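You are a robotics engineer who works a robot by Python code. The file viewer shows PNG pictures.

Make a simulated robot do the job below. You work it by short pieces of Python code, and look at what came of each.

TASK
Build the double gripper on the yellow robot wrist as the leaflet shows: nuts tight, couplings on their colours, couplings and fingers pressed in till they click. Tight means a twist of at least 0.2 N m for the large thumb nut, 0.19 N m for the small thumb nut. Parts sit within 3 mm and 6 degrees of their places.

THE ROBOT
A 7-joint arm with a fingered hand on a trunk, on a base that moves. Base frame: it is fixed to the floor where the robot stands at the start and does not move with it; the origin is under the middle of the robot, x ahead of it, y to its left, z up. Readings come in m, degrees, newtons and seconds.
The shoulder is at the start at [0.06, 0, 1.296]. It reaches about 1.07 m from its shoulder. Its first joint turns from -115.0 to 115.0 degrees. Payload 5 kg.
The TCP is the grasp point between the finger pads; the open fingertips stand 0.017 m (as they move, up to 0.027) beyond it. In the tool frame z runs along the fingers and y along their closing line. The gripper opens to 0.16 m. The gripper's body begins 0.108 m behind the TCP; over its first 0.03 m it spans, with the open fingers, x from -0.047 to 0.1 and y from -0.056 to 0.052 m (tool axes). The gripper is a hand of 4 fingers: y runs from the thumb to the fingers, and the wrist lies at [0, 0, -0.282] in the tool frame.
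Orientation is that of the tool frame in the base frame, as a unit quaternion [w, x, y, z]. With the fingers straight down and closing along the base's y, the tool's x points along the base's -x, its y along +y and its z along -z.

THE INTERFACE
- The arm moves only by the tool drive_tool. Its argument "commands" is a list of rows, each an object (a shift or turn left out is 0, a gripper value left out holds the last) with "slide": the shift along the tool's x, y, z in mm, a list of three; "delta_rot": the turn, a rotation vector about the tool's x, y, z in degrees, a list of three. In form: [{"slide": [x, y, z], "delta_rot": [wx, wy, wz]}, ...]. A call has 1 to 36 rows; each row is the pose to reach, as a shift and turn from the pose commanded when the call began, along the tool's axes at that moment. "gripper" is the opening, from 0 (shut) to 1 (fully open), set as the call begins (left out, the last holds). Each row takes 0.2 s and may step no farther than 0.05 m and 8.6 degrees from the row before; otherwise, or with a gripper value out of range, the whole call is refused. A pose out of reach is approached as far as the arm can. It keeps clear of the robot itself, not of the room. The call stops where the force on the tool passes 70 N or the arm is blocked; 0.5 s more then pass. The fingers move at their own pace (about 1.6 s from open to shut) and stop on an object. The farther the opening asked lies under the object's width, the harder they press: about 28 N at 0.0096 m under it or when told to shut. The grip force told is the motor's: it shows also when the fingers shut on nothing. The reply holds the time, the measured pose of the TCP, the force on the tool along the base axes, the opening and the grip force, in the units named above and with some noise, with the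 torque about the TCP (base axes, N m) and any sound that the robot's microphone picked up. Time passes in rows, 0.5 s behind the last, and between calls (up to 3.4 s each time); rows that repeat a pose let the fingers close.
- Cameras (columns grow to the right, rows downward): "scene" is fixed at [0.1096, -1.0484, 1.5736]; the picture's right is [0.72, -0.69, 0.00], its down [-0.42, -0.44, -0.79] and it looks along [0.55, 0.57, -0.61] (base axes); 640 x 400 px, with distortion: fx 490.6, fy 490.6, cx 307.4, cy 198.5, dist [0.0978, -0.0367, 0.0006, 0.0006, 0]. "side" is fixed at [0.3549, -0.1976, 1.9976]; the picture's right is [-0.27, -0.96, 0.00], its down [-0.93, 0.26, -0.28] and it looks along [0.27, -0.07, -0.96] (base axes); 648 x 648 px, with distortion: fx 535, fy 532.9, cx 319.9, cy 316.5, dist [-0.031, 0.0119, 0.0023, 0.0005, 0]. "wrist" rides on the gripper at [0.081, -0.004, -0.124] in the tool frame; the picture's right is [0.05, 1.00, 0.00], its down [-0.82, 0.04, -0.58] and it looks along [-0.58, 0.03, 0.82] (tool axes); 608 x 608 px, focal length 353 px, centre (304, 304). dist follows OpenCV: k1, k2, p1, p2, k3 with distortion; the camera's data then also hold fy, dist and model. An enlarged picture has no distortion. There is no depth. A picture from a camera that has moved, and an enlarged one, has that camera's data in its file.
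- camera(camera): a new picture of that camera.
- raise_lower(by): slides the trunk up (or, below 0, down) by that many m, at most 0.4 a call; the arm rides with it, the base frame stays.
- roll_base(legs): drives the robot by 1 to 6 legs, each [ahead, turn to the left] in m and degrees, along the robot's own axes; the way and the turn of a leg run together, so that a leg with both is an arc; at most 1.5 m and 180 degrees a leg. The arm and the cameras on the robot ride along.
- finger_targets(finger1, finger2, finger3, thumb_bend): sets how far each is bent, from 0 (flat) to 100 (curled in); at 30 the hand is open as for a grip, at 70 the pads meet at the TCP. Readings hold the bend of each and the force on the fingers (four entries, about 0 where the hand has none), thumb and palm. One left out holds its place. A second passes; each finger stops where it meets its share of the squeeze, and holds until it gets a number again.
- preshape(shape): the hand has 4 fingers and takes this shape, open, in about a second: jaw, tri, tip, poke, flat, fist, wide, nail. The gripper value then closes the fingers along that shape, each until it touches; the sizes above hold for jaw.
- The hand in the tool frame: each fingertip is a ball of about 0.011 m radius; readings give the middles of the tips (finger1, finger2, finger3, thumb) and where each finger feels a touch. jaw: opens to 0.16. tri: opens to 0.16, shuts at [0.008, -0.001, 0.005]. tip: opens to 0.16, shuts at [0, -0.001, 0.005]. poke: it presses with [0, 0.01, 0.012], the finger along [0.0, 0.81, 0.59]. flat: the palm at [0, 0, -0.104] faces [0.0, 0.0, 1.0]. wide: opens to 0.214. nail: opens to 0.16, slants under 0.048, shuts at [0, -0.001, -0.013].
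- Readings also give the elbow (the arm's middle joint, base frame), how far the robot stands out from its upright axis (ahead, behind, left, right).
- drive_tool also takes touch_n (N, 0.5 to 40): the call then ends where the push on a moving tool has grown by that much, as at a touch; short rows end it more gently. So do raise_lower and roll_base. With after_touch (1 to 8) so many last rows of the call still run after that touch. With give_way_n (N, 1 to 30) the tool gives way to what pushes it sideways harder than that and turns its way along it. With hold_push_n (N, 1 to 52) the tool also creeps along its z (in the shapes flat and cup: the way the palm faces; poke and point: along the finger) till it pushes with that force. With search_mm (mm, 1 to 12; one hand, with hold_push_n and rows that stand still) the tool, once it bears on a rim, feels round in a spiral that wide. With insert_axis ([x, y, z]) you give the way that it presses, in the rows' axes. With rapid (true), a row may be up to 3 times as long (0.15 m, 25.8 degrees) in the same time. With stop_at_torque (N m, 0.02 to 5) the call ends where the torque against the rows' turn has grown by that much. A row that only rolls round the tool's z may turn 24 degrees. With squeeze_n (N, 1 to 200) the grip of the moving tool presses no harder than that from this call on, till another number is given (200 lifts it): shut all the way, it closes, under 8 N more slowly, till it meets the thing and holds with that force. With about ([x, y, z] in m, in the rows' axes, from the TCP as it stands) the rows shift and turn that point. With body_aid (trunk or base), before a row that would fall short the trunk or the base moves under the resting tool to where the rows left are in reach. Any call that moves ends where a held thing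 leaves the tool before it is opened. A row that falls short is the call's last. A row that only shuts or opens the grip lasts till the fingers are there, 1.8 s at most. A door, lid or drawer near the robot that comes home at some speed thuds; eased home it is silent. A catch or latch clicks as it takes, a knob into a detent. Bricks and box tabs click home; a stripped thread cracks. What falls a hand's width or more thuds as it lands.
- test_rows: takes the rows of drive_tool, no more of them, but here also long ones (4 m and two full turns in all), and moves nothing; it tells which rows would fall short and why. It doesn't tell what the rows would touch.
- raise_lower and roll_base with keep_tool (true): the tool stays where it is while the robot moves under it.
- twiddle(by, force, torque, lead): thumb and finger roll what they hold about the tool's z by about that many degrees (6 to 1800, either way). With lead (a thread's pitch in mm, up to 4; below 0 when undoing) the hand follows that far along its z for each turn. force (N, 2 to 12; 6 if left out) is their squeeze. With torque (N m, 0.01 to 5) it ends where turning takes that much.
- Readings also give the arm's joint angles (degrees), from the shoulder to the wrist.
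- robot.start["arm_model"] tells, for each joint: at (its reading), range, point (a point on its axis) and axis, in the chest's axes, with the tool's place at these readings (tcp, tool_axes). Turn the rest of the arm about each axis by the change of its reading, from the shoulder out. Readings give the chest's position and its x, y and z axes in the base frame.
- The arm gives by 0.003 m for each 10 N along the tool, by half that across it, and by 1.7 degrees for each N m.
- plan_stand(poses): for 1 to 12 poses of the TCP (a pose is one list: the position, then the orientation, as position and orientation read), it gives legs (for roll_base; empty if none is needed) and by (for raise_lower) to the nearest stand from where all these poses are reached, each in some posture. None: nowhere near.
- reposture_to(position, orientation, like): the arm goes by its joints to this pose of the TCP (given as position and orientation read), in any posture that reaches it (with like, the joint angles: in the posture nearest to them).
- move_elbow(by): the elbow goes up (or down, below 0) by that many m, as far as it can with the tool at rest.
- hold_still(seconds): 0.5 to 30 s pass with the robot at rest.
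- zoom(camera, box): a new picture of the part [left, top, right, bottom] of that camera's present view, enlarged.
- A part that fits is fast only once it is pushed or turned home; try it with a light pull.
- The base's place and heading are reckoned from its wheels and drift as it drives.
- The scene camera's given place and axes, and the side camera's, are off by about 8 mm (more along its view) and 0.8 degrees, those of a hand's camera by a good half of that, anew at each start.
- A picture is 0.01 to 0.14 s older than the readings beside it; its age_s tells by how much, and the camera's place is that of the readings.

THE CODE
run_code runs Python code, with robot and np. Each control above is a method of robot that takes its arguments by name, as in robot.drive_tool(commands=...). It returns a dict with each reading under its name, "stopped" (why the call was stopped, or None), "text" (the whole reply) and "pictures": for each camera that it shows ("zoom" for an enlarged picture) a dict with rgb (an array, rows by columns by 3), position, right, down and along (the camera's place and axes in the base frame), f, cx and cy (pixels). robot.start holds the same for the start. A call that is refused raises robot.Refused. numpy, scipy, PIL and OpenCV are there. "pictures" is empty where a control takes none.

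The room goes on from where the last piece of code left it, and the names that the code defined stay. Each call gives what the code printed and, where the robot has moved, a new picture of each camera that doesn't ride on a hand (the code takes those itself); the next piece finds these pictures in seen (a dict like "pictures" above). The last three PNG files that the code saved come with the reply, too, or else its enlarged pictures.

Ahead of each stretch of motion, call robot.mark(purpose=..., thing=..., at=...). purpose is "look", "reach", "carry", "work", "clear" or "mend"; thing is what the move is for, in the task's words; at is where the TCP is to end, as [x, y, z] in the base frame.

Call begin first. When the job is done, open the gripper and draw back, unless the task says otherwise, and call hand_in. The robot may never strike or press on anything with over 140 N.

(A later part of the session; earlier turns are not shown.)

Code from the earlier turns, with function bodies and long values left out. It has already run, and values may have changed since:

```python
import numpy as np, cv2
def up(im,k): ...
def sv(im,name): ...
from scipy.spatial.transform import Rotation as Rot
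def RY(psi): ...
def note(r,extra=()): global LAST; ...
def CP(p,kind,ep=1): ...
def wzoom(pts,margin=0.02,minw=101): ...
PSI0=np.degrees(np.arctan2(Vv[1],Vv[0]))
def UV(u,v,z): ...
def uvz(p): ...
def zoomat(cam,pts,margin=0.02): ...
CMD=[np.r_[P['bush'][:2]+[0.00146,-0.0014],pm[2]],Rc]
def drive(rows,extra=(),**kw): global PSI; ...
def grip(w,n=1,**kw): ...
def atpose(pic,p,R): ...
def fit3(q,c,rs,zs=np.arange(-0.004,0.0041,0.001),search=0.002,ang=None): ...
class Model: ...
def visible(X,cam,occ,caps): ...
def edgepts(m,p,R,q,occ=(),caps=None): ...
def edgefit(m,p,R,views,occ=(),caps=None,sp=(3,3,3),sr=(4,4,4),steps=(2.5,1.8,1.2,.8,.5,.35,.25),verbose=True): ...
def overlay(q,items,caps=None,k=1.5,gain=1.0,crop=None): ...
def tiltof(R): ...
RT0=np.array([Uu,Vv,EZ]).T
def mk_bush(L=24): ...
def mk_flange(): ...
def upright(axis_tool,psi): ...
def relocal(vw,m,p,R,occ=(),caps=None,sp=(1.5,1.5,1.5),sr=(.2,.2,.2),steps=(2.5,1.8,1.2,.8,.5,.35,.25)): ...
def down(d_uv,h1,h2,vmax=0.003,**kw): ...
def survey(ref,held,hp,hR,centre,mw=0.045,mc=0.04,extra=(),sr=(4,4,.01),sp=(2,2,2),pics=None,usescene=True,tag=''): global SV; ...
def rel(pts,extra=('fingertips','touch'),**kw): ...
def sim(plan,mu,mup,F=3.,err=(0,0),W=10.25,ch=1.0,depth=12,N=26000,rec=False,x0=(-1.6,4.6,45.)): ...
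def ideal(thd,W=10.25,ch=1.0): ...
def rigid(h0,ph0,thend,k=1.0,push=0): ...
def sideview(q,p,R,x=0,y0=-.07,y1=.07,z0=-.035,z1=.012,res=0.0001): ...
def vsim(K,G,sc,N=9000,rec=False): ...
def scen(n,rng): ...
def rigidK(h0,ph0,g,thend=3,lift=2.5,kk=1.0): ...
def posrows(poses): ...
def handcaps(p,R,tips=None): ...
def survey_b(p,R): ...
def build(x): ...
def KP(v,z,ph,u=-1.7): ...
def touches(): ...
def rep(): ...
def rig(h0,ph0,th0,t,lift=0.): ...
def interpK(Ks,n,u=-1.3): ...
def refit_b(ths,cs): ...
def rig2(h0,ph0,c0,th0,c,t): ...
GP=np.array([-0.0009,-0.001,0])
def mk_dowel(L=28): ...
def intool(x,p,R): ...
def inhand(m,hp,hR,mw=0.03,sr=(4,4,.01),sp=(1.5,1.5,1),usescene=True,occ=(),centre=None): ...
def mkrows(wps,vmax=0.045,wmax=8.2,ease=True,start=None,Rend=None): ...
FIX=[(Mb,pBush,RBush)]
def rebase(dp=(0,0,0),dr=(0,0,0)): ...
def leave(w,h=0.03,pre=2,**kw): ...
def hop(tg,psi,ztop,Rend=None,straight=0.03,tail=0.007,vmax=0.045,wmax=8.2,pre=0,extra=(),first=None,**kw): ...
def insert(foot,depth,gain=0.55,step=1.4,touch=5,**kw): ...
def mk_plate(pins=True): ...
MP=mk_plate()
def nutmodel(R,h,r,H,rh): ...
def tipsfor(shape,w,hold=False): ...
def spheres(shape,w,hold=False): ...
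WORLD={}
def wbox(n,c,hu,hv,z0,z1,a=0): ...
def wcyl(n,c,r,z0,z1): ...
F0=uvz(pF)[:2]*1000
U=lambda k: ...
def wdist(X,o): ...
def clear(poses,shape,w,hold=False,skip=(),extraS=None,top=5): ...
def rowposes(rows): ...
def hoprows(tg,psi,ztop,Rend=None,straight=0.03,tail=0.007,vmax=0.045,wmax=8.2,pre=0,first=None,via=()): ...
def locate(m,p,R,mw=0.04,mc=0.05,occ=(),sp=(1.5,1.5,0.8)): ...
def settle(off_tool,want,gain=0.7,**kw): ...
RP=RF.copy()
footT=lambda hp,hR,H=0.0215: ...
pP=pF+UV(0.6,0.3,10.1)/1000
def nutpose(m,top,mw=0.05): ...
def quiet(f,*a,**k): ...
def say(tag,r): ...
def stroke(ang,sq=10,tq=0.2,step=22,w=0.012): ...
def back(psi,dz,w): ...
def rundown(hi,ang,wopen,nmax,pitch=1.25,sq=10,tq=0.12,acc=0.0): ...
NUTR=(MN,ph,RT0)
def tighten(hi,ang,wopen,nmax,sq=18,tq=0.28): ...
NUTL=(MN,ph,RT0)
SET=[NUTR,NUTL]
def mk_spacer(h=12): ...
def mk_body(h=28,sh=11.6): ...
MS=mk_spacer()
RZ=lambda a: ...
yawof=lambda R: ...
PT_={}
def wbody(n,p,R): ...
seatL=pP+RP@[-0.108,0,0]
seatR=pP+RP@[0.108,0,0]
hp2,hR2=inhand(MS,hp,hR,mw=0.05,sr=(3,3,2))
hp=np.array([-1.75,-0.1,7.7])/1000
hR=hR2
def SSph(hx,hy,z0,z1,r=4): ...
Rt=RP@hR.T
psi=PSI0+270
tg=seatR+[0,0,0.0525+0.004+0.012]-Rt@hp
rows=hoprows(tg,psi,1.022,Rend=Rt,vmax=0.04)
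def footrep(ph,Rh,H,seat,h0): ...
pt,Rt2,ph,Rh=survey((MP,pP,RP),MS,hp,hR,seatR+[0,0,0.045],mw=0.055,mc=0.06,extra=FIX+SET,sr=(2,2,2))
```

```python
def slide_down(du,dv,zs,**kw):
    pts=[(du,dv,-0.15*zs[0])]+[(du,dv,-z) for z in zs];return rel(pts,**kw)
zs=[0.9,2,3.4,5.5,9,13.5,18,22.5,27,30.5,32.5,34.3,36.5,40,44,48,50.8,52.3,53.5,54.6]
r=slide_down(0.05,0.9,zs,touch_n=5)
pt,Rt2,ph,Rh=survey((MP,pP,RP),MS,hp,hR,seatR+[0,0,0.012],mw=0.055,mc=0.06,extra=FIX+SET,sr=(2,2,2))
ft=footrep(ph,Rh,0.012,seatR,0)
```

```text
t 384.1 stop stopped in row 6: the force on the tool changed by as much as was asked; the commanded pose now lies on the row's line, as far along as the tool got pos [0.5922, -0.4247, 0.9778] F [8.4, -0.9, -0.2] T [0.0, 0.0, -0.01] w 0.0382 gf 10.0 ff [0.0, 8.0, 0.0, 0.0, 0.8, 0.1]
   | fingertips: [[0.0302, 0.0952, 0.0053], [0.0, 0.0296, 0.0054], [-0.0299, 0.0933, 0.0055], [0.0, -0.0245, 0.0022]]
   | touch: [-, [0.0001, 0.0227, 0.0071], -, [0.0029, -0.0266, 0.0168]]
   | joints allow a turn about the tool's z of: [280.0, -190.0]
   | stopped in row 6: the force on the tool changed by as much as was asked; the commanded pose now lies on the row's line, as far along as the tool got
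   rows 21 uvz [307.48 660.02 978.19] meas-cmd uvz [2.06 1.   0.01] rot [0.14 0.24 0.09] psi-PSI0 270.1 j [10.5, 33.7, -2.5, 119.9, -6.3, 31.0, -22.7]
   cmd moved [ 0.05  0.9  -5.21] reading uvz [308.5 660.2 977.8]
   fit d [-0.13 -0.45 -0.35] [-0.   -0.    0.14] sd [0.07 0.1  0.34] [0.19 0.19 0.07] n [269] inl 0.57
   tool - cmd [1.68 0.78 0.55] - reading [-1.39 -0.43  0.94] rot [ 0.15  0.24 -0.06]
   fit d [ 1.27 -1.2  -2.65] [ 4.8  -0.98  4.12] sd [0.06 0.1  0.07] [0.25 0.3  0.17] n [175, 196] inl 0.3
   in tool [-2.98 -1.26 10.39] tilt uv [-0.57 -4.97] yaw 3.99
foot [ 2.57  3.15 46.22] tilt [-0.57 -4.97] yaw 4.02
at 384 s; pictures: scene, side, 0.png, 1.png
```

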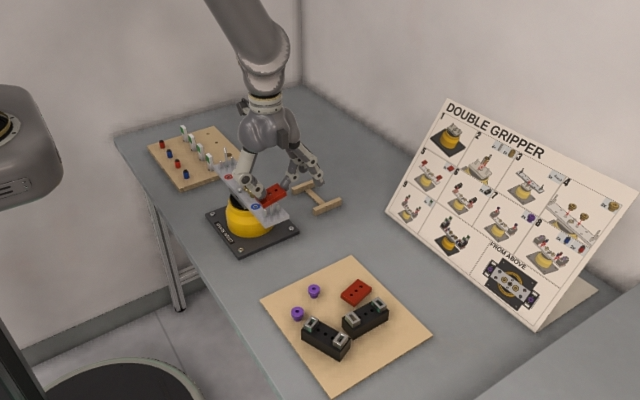

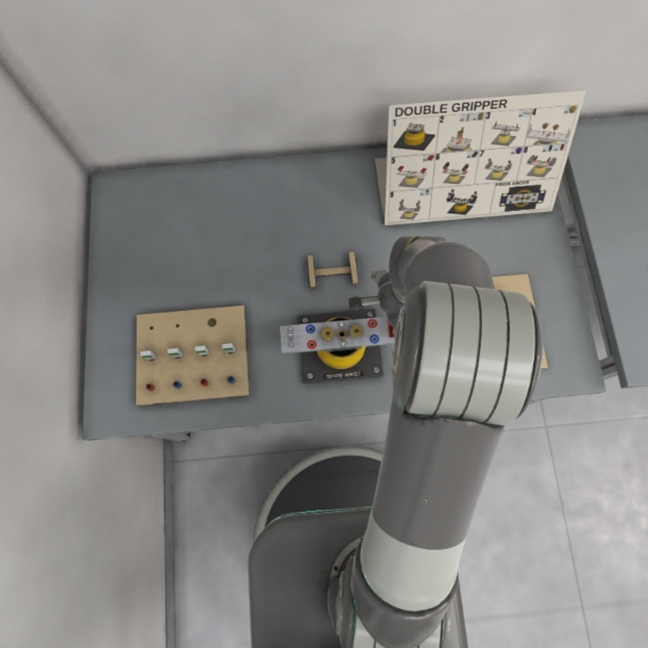

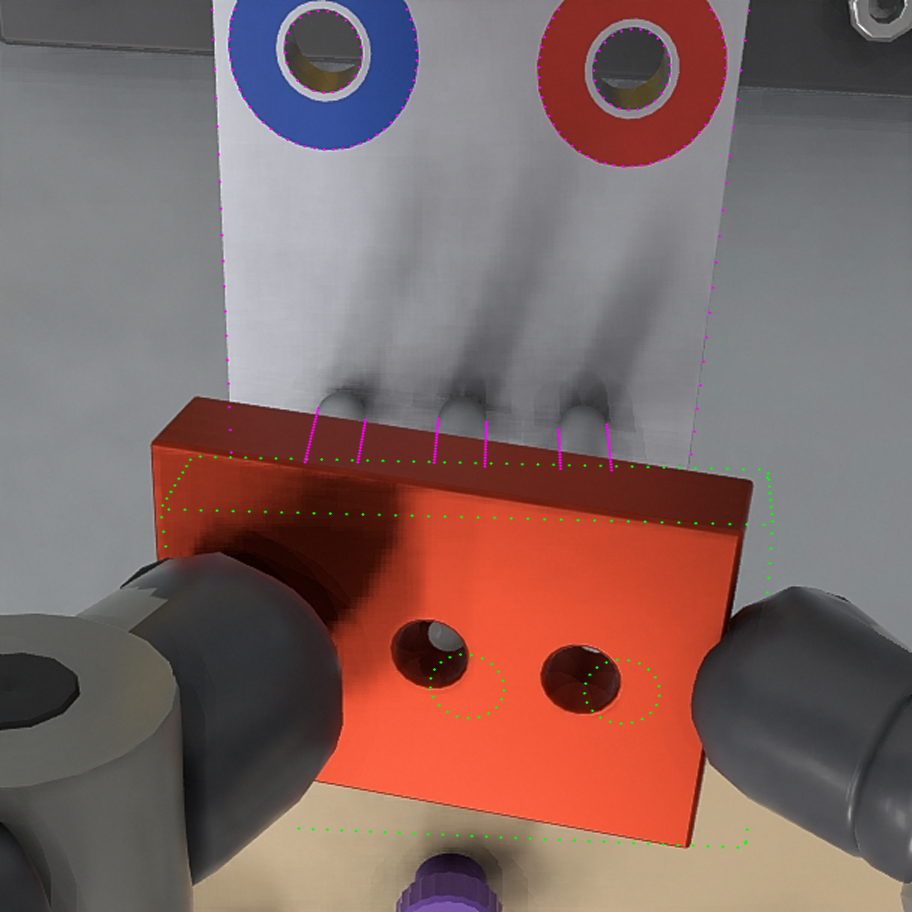

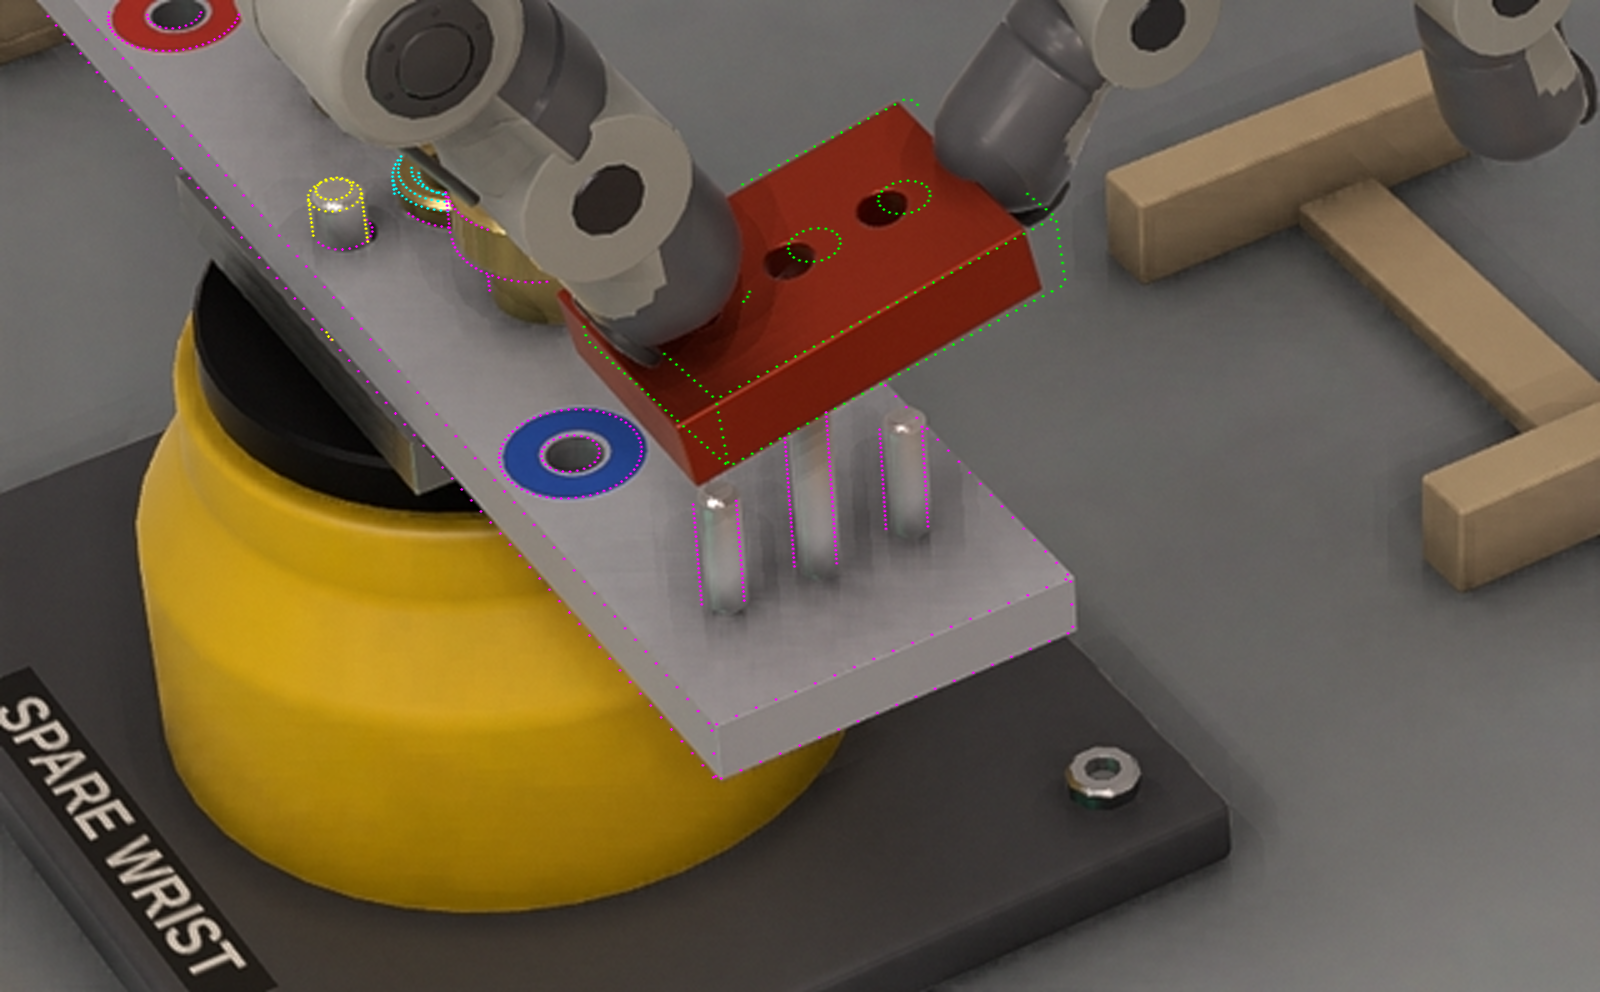

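```python
vw,vc,caps=SV['vw'],SV['vc'],SV['caps']
R0_=RT0@Rot.from_euler('x',12,degrees=True).as_matrix()
p,R=edgefit(MS,seatR+UV(0,-0.0015,0.0575),R0_,[vw,vc],[(MP,pP,RP)],caps,sp=(3,3,3),sr=(5,5,5),steps=(4,3,2.5,1.8,1.2,.8,.5,.35))
print('top centre',uvz(p-seatR)*1000);footrep(p,R,0.012,seatR,52.4)
sv(overlay(vw,[(MS,p,R),(MP,pP,RP)],caps),'0.png');sv(overlay(vc,[(MS,p,R),(MP,pP,RP)],caps,k=2.5),'1.png')
```

```text
fit d [ 0.81 -0.13 -1.58] [-1.53 -0.01 -1.28] sd [0.03 0.05 0.06] [0.18 0.21 0.11] n [187, 216] inl 0.53
top centre [ 0.8081 -1.2979 55.9315]
foot [ 0.81  0.88 -8.27] tilt [  0.01 -10.41] yaw -1.23
at 384 s; pictures: 0.png, 1.png
```

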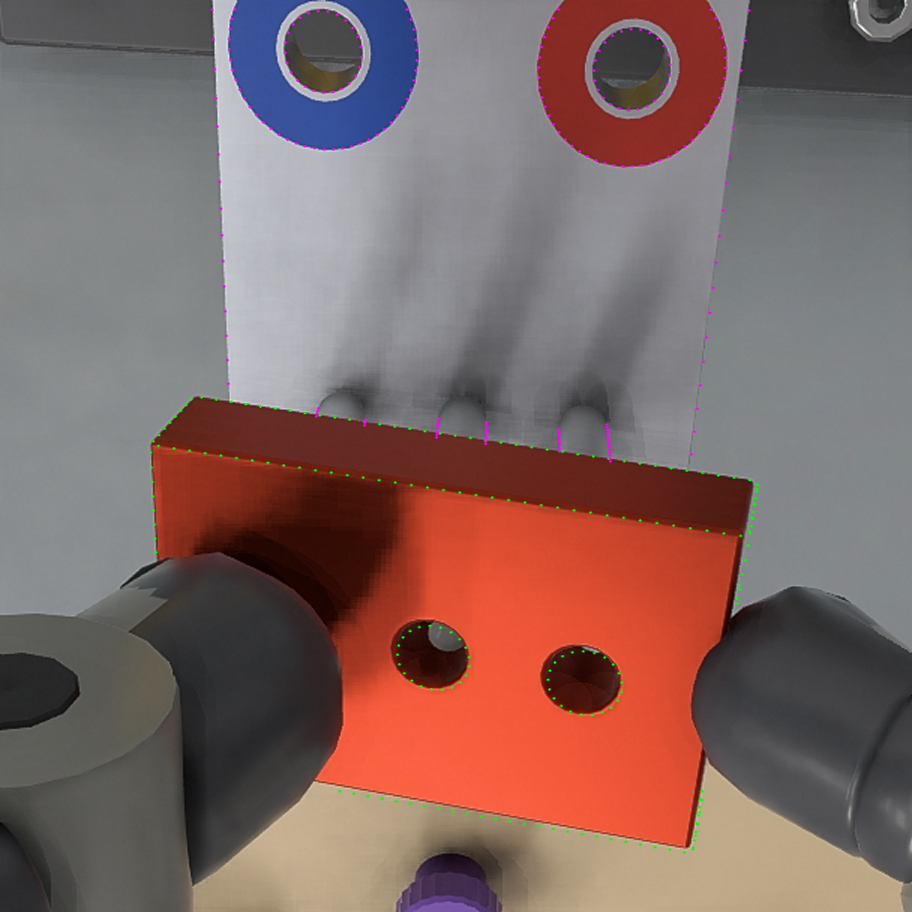

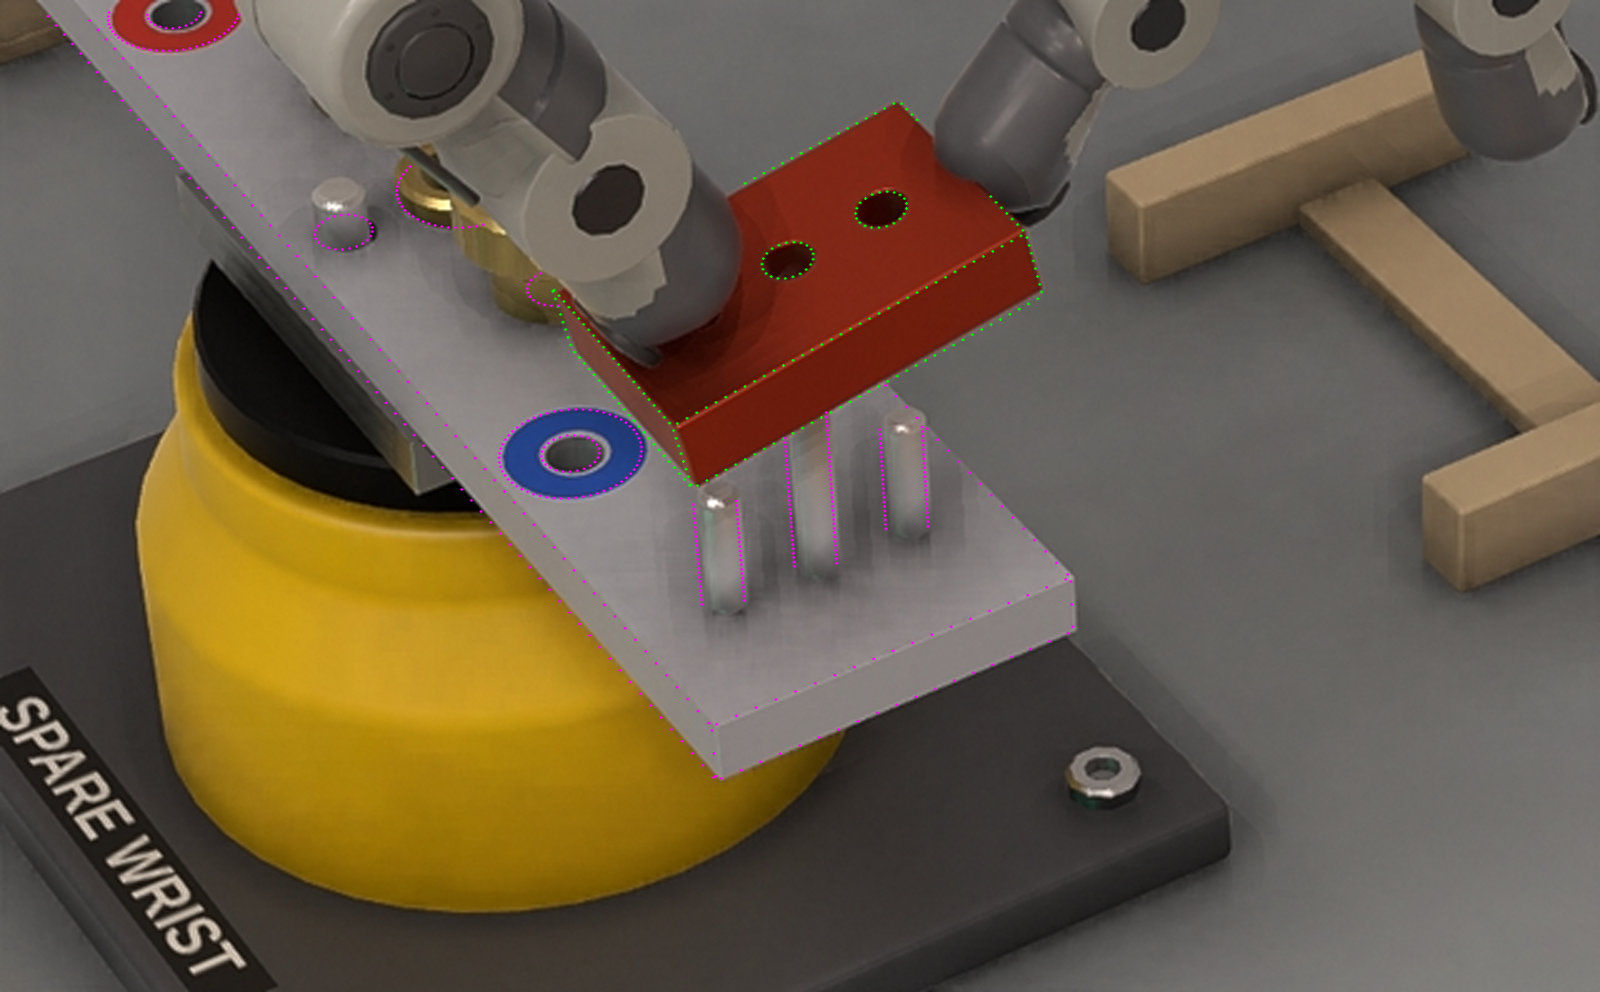

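```python
robot.mark(purpose='mend',thing='spacer',at=[float(x) for x in CMD[0]])
r=grip(0.068)
print(r['text'][-300:])
zc=zoomat('scene',[seatR+[0,0,0.03]],0.06);sv(up(zc['rgb'],2),'1.png');z=wzoom([seatR+[0,0,0.03]],0.055);sv(z['rgb'],'0.png')
```

```text
t 385.8 stop None pos [0.5918, -0.4238, 0.9784] F [-0.8, 0.7, -0.1] T [0.01, -0.03, 0.0] w 0.0681 gf 0.1 ff [0.0, 0.0, 0.0, 0.0, 0.0, 0.1]
   | mean force: [2.31, -0.38, -0.01]
   | fingertips: [[0.0303, 0.124, -0.015], [-0.0004, 0.0446, 0.0055], [-0.029, 0.1254, -0.0152], [-0.0001, -0.0464, 0.004]]
   | joints allow a turn about the tool's z of: [280.0, -190.0]
   rows 1 uvz [307.39 660.83 980.44] meas-cmd uvz [1.98 1.81 2.26] rot [0.15 0.2  0.02] psi-PSI0 270.03 j [10.5, 33.7, -2.5, 119.8, -6.4, 31.2, -22.7]
a turn about the tool's z of: [280.0, -190.0]
trunk travel left (down, up): [-0.904, 0.086]
robot x, y, heading: [0.117, -0.2238, -11.7]
stands out: [0.645, 0.302, 0.345, 0.345]
chest position: [0.1166, -0.2225, 1.294]
chest axes: [[0.9804, -0.197, -0.0001], [0.197, 0.9804, 0.0], [0.0001, 0.0, 1.0]]
at 386 s; pictures: scene, side, 1.png, 0.png
```

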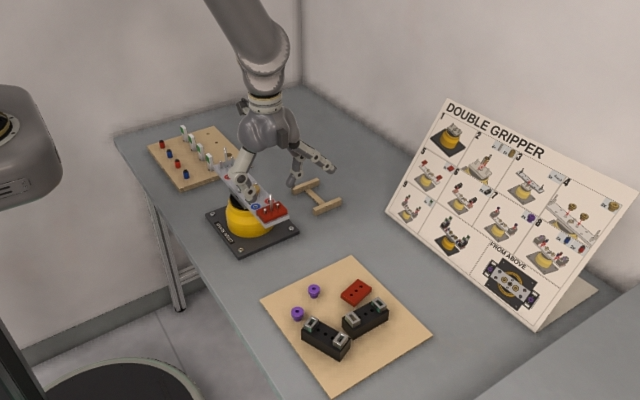

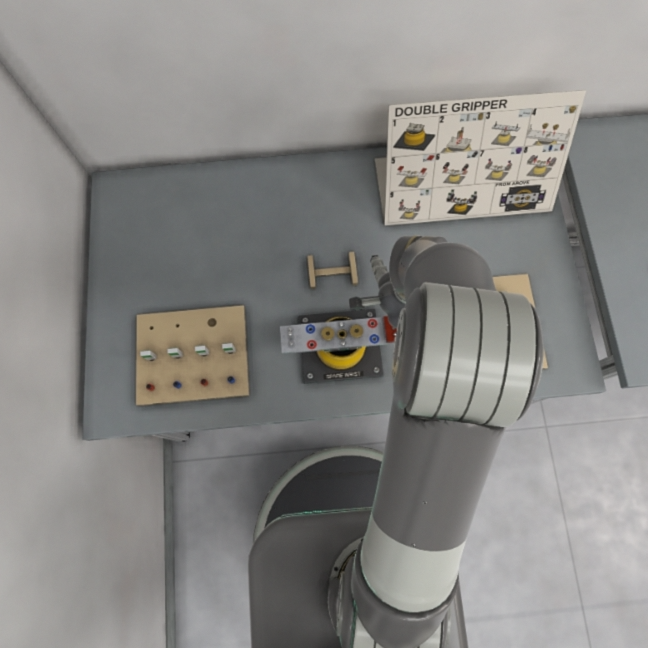

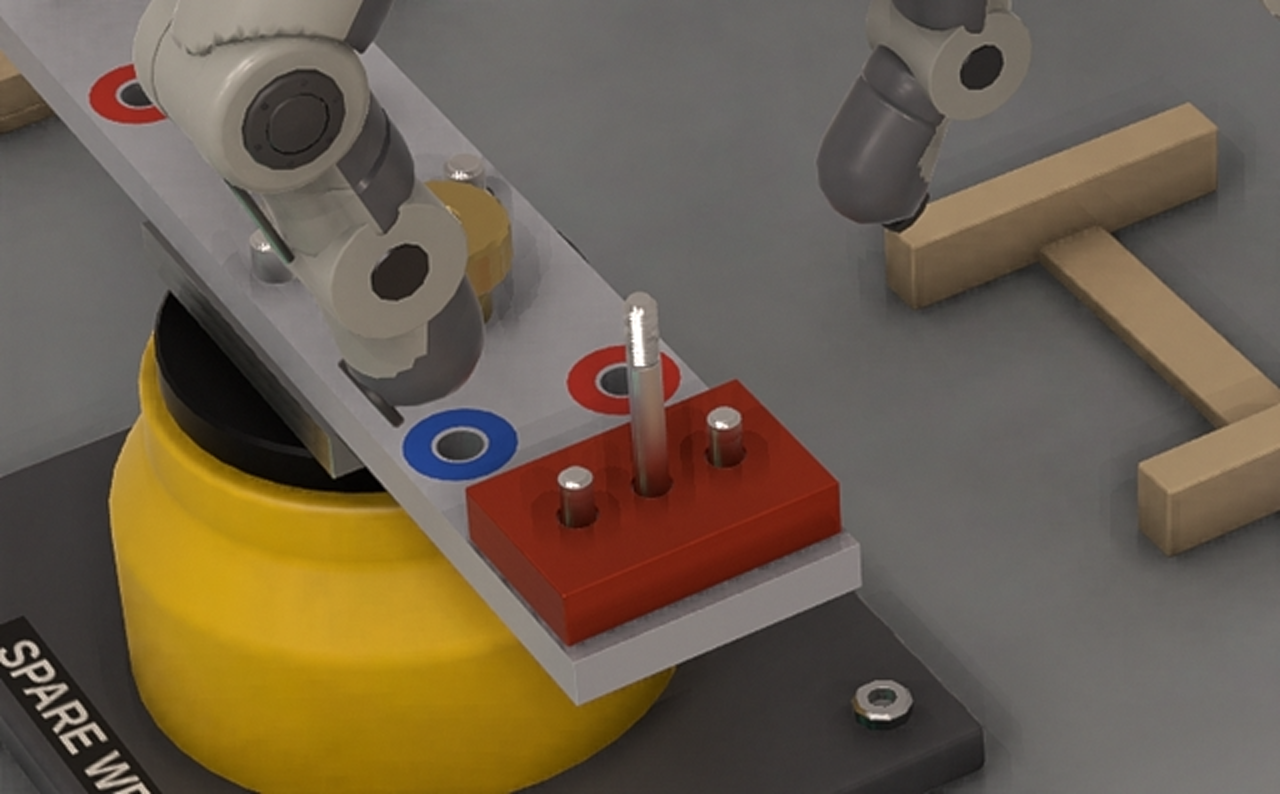

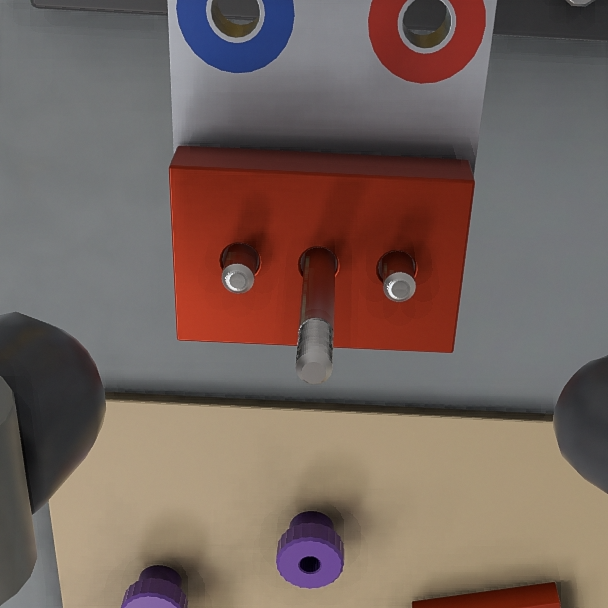

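```python
pt2,Rt2=locate(MP,pP+RP@[0.0,0,0],RP,mw=0.0,occ=[(MS,seatR+[0,0,0.012],RP)]) if False else (None,None)
rebase((1.6,2.2,0.8),(0.1,0.2,-0.05))
zc=zoomat('scene',[seatR+[0,0,0.02]],0.06);vc=CP(zc,'scene')
p,R=edgefit(MS,seatR+[0,0,0.012],RP,[vc],[(MP,pP,RP)],sp=(.6,.6,1),sr=(1,1,2));footrep(p,R,0.012,seatR,0);SPR=(MS,p,R);SET=[NUTR,NUTL,SPR]
wbox('spR',F0+[108,0],18,28,910,922.2)
def refit(k,cams=('scene','side')):
    m,p,R=PT_[k];V=[CP(zoomat(c,[p],0.06),c) for c in cams]
    p2,R2=edgefit(m,p,R,V,[v for kk,v in PT_.items() if kk!=k],handcaps(*CMD),sp=(2,2,.2),sr=(.05,.05,2),steps=(2.5,1.5,1,.6,.4));PT_[k]=(m,p2,R2);print(k,(uvz(p2)*1000).round(2),round(yawof(R2),2))
    return V
PT_.pop('s1')
V=refit('s2',('scene',))
m,p,R=PT_['s2'];psi=PSI0+270+yawof(R)
tg=np.r_[p[:2],0.8285]-RY(psi)@GP+UV(0,0.0007,0)
robot.mark(purpose='reach',thing='spacer',at=[float(x) for x in tg-[0,0,0.005]])
rows=hoprows(tg,psi,0.985)
print(len(rows),clear(rowposes(rows),'tip',0.066,skip=['s2'],top=7))
r=drive(rows,('fingertips','touch'),gripper=0.064/0.16)
pt2,Rt2=locate(*PT_['s2'],mw=0.055)
```

```text
fit d [ 0.2   0.4  -0.62] [-0.12 -0.32  0.52] sd [0.47 0.25 0.44] [0.24 0.25 0.26] n [185] inl 0.8
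foot [ 0.26  0.38 -0.61] tilt [-0.32  0.12] yaw 0.52
   fit d [ 0.09  0.06 -0.07] [-0.01 -0.    0.34] sd [0.12 0.16 0.2 ] [0.05 0.05 0.17] n [270] inl 0.64
s2 [510.22 730.33 817.78] 14.48
14 [('tray', (3.0, 'nail3', 42)), ('table', (8.0, 'nail3', 42)), ('g1', (20.3, 'th1', 42)), ('g1sN', (24.1, 'th1', 42)), ('endstud+1', (24.6, 'th0', 2)), ('pin+1-1', (35.4, 'th0', 0)), ('n1', (36.4, 'th1', 42))]
t 388.9 stop None pos [0.6212, -0.6338, 0.8253] F [-0.1, -0.3, 0.0] T [0.01, -0.01, -0.01] w 0.0638 gf 0.0 ff [0.0, 0.1, 0.0, 0.0, 0.1, 0.0]
   | fingertips: [[0.0306, 0.1247, -0.0156], [0.0002, 0.0417, 0.0059], [-0.029, 0.1254, -0.0152], [0.0, -0.0453, 0.004]]
   | joints allow a turn about the tool's z of: [280.0, -150.0]
   rows 14 uvz [507.76 727.27 826.12] meas-cmd uvz [-1.34 -4.5  -2.38] rot [-0.03  0.12  0.42] psi-PSI0 284.9 j [32.1, 64.3, 2.1, 85.5, -12.4, 35.3, -52.8]
   fit d [ 1.92  1.98 -0.04] [ 0.06  0.24 -0.14] sd [0.08 0.03 0.14] [0.16 0.15 0.1 ] n [239] inl 0.85
   part in tool [-3.46  2.43  9.65] tool-cmd [-1.61 -4.69 -1.08]
at 389 s; pictures: scene, side, 0.png, 1.png
```

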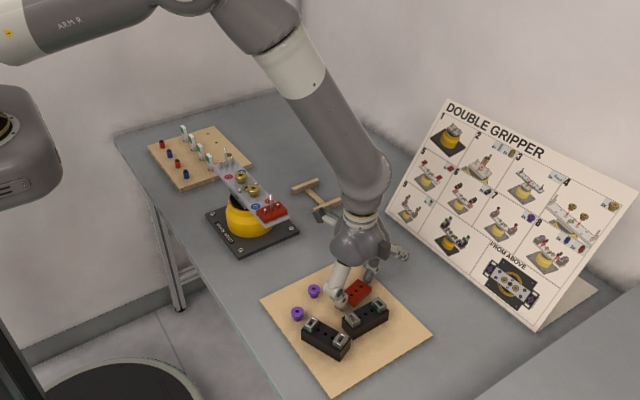

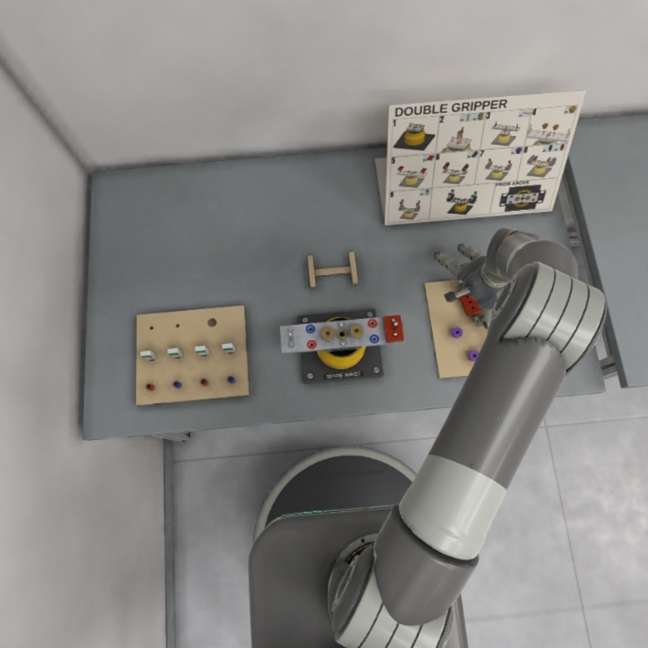

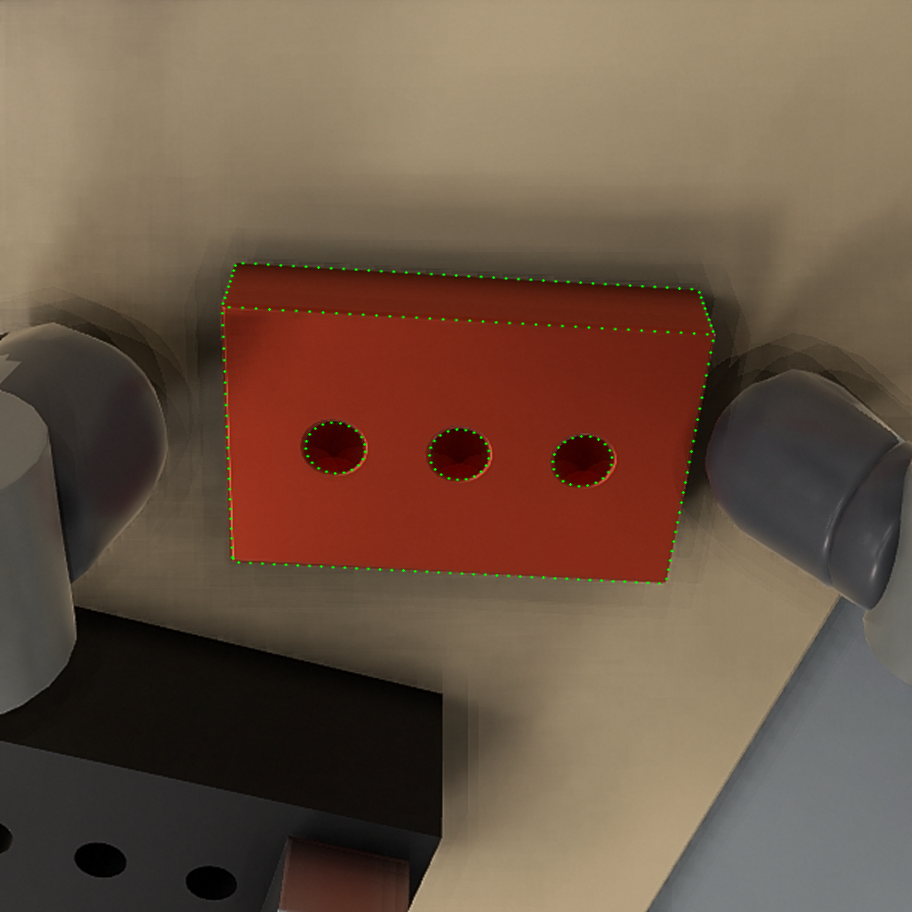

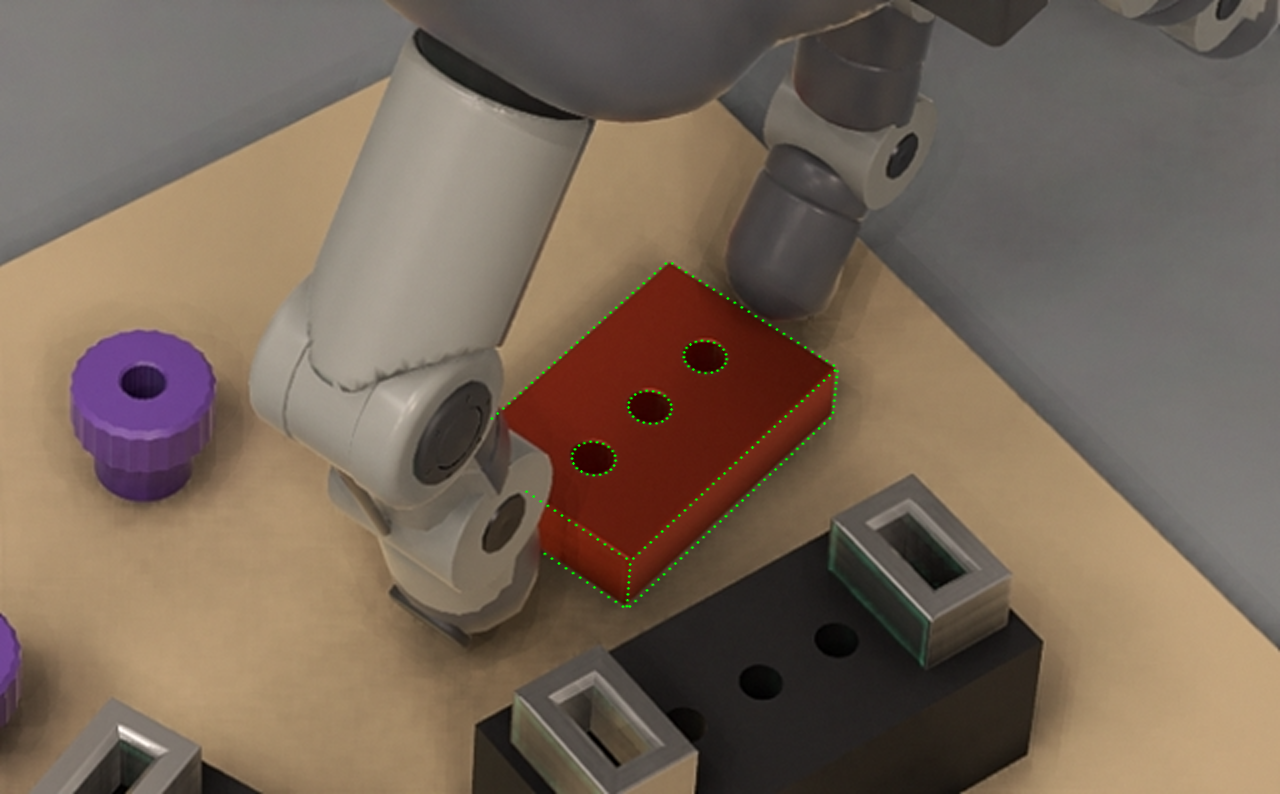

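```python
rebase((-1.6,-4.2,-0.8),(0,0,0.3))
r=drive([dict(slide=[-1.2,1.8,0.2]),dict(slide=[-1.6,2.4,1.2]),dict(slide=[-1.6,2.4,2.6]),dict(slide=[-1.6,2.4,3.7])],('fingertips','touch'))
```

```text
t 389.8 stop None pos [0.6237, -0.6355, 0.8234] F [0.0, 0.7, 3.1] T [-0.02, -0.01, 0.02] w 0.0638 gf 0.2 ff [0.0, 2.4, 0.0, 0.0, 1.4, 0.0]
   | fingertips: [[0.0306, 0.1247, -0.0156], [0.0002, 0.0417, 0.0059], [-0.029, 0.1254, -0.0152], [0.0, -0.0453, 0.004]]
   | touch: [-, [-0.0025, 0.0419, 0.0179], -, [-0.0036, -0.0503, 0.0178]]
   | joints allow a turn about the tool's z of: [280.0, -150.0]
   rows 4 uvz [510.09 730.29 825.2 ] meas-cmd uvz [ 1.67 -0.01  1.2 ] rot [0.06 0.17 0.06] psi-PSI0 284.84 j [32.1, 64.8, 2.1, 84.6, -12.5, 35.7, -52.9]
at 390 s; pictures: scene, side
```

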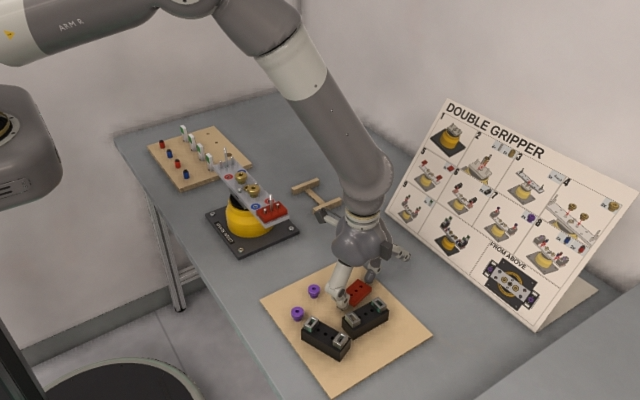

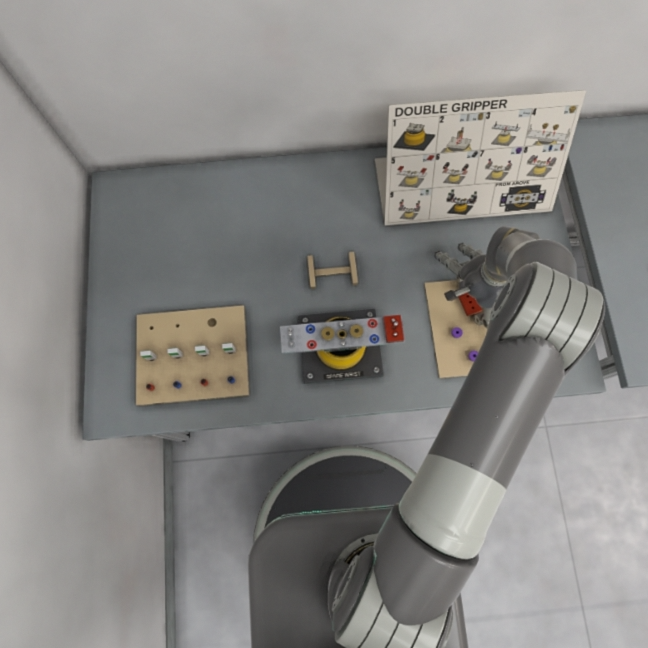

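```python
r=drive([dict(slide=[0,0,z]) for z in(0.8,1.5,1.5,1.5,1.5,1.5)],('fingertips','touch'),gripper=0.04/0.16,squeeze_n=6.5)
m,p,R=PT_['s2']
hp=np.array([-1.5,-0.4,7])/1000;hR=CMD[1].T@R
hp,hR=inhand(MS,hp,hR,mw=0.05,sr=(2,2,2),usescene=False)
```

```text
t 391.4 stop None pos [0.6238, -0.635, 0.8232] F [0.2, -0.8, 5.8] T [-0.05, 0.01, -0.01] w 0.0533 gf 6.3 ff [0.0, 7.2, 0.1, 0.0, 7.6, 0.0]
   | mean force: [-0.24, -0.6, 5.88]
   | fingertips: [[0.0308, 0.0998, 0.0034], [-0.0002, 0.0345, 0.0059], [-0.0308, 0.1002, 0.0028], [0.0003, -0.0395, 0.0043]]
   | touch: [-, [0.0001, 0.0304, 0.0098], -, [-0.0011, -0.0337, 0.0104]]
   | joints allow a turn about the tool's z of: [280.0, -150.0]
   rows 6 uvz [509.67 729.84 824.55] meas-cmd uvz [ 1.24 -0.46  2.05] rot [-0.11  0.   -0.03] psi-PSI0 284.74 j [31.9, 64.8, 2.0, 84.6, -12.5, 35.6, -52.8]
   fit d [ 0.26 -0.5  -1.17] [-0.16  0.59 -0.37] sd [0.08 0.04 0.15] [0.32 0.18 0.17] n [214] inl 0.87
   in tool [-1.76 -0.91  8.17] axis in tool deg [-0.6   0.17] tilt uv [0.54 0.43]
at 391 s; pictures: scene, side, 0.png, 1.png
```

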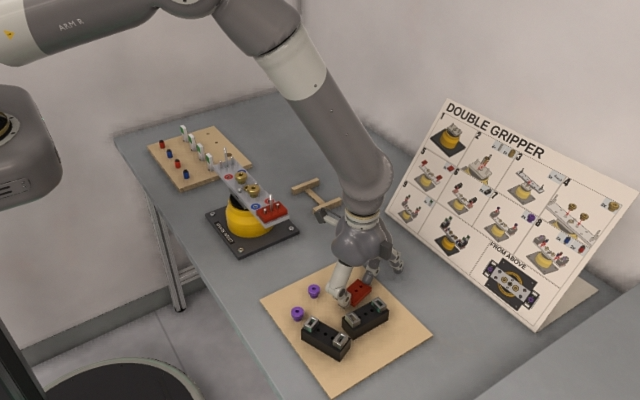

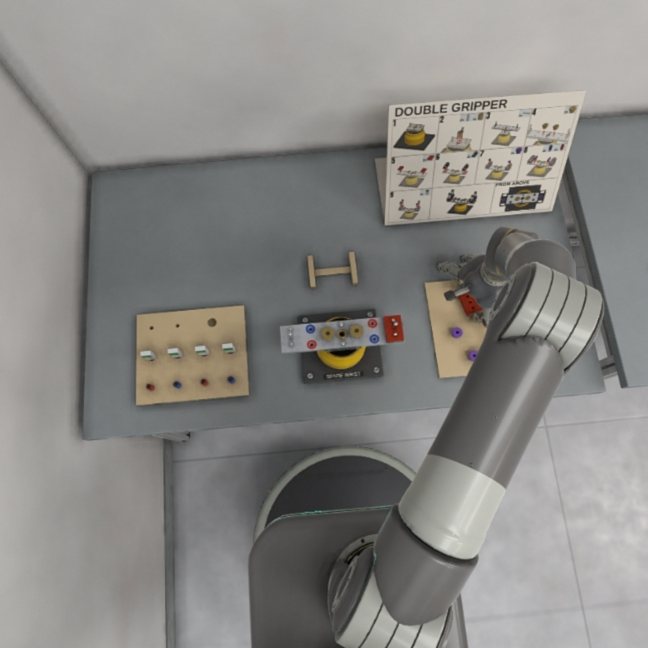

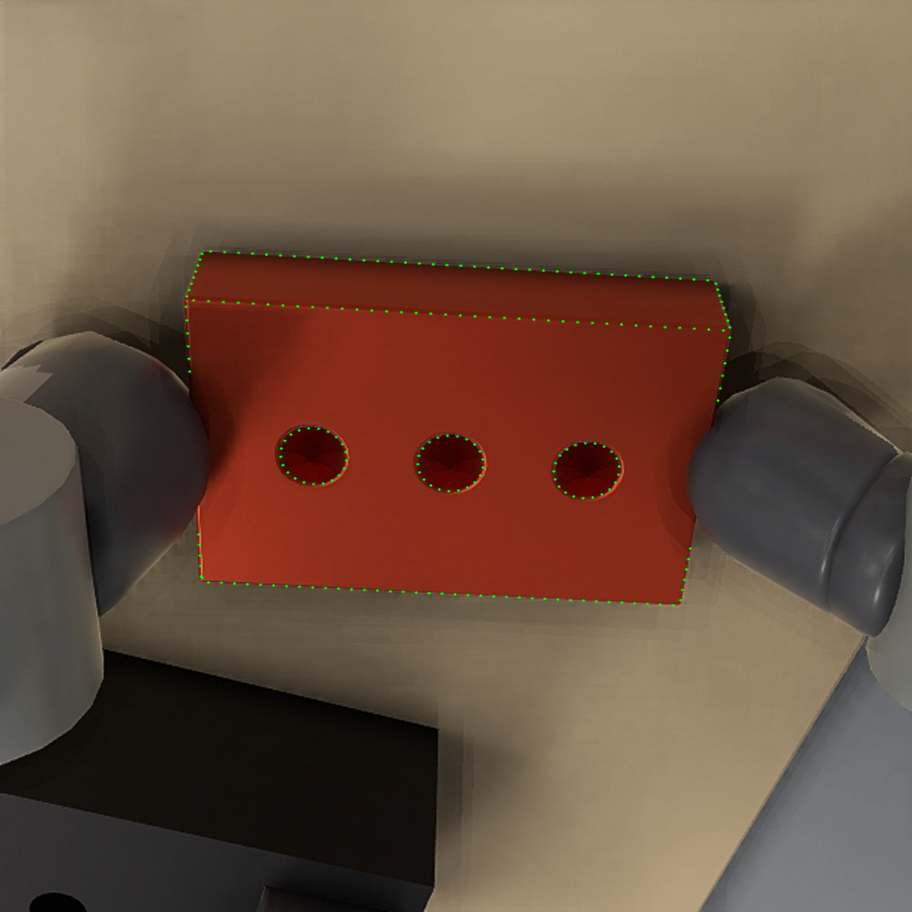

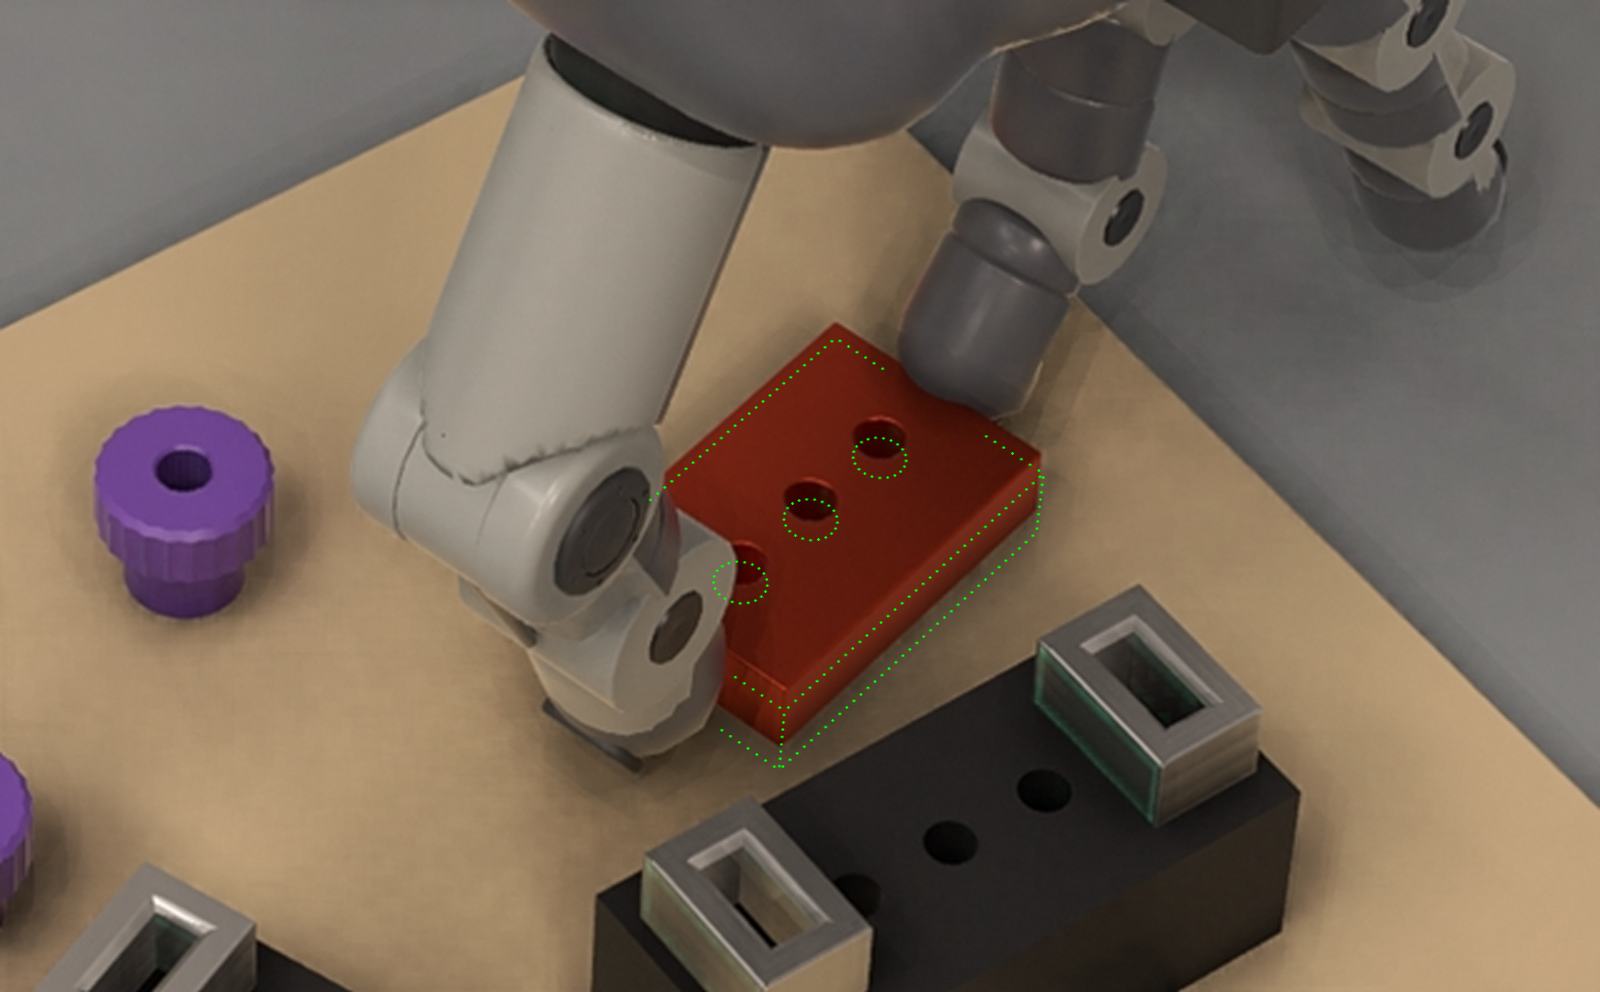

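```python
robot.mark(purpose='carry',thing='spacer',at=[float(x) for x in seatL+[0,0,0.019]])
r=rel([(0,0,3),(0,0,8),(0,0,16),(0,0,25)])
hp2,hR2=inhand(MS,hp,hR,mw=0.05,sr=(3,3,2),usescene=False)
```

```text
t 392.7 stop None pos [0.6247, -0.6354, 0.8467] F [0.9, 1.1, 0.3] T [-0.04, -0.01, 0.0] w 0.0523 gf 6.6 ff [0.1, 5.2, 0.0, 0.0, 5.1, 0.0]
   | fingertips: [[0.0304, 0.0968, 0.0035], [0.0003, 0.0361, 0.006], [-0.03, 0.0968, 0.004], [0.0003, -0.0395, 0.0043]]
   | touch: [-, [0.0, 0.0267, 0.0068], -, [0.0004, -0.0287, 0.0058]]
   | joints allow a turn about the tool's z of: [280.0, -150.0]
   rows 4 uvz [509.07 729.98 847.89] meas-cmd uvz [ 0.64 -0.32  0.39] rot [-0.01  0.23  0.14] psi-PSI0 284.91 j [32.0, 61.9, 2.2, 86.3, -12.8, 37.1, -53.2]
   cmd moved [ 0. -0. 25.] reading uvz [509.6 730.9 846.7]
   fit d [-0.08  0.41 -0.38] [-0.64  0.07  0.15] sd [0.08 0.04 0.15] [0.33 0.19 0.18] n [216] inl 0.84
   in tool [-1.68 -0.5   8.55] axis in tool deg [-0.67  0.81] tilt uv [0.67 0.96]
at 393 s; pictures: scene, side, 0.png, 1.png
```

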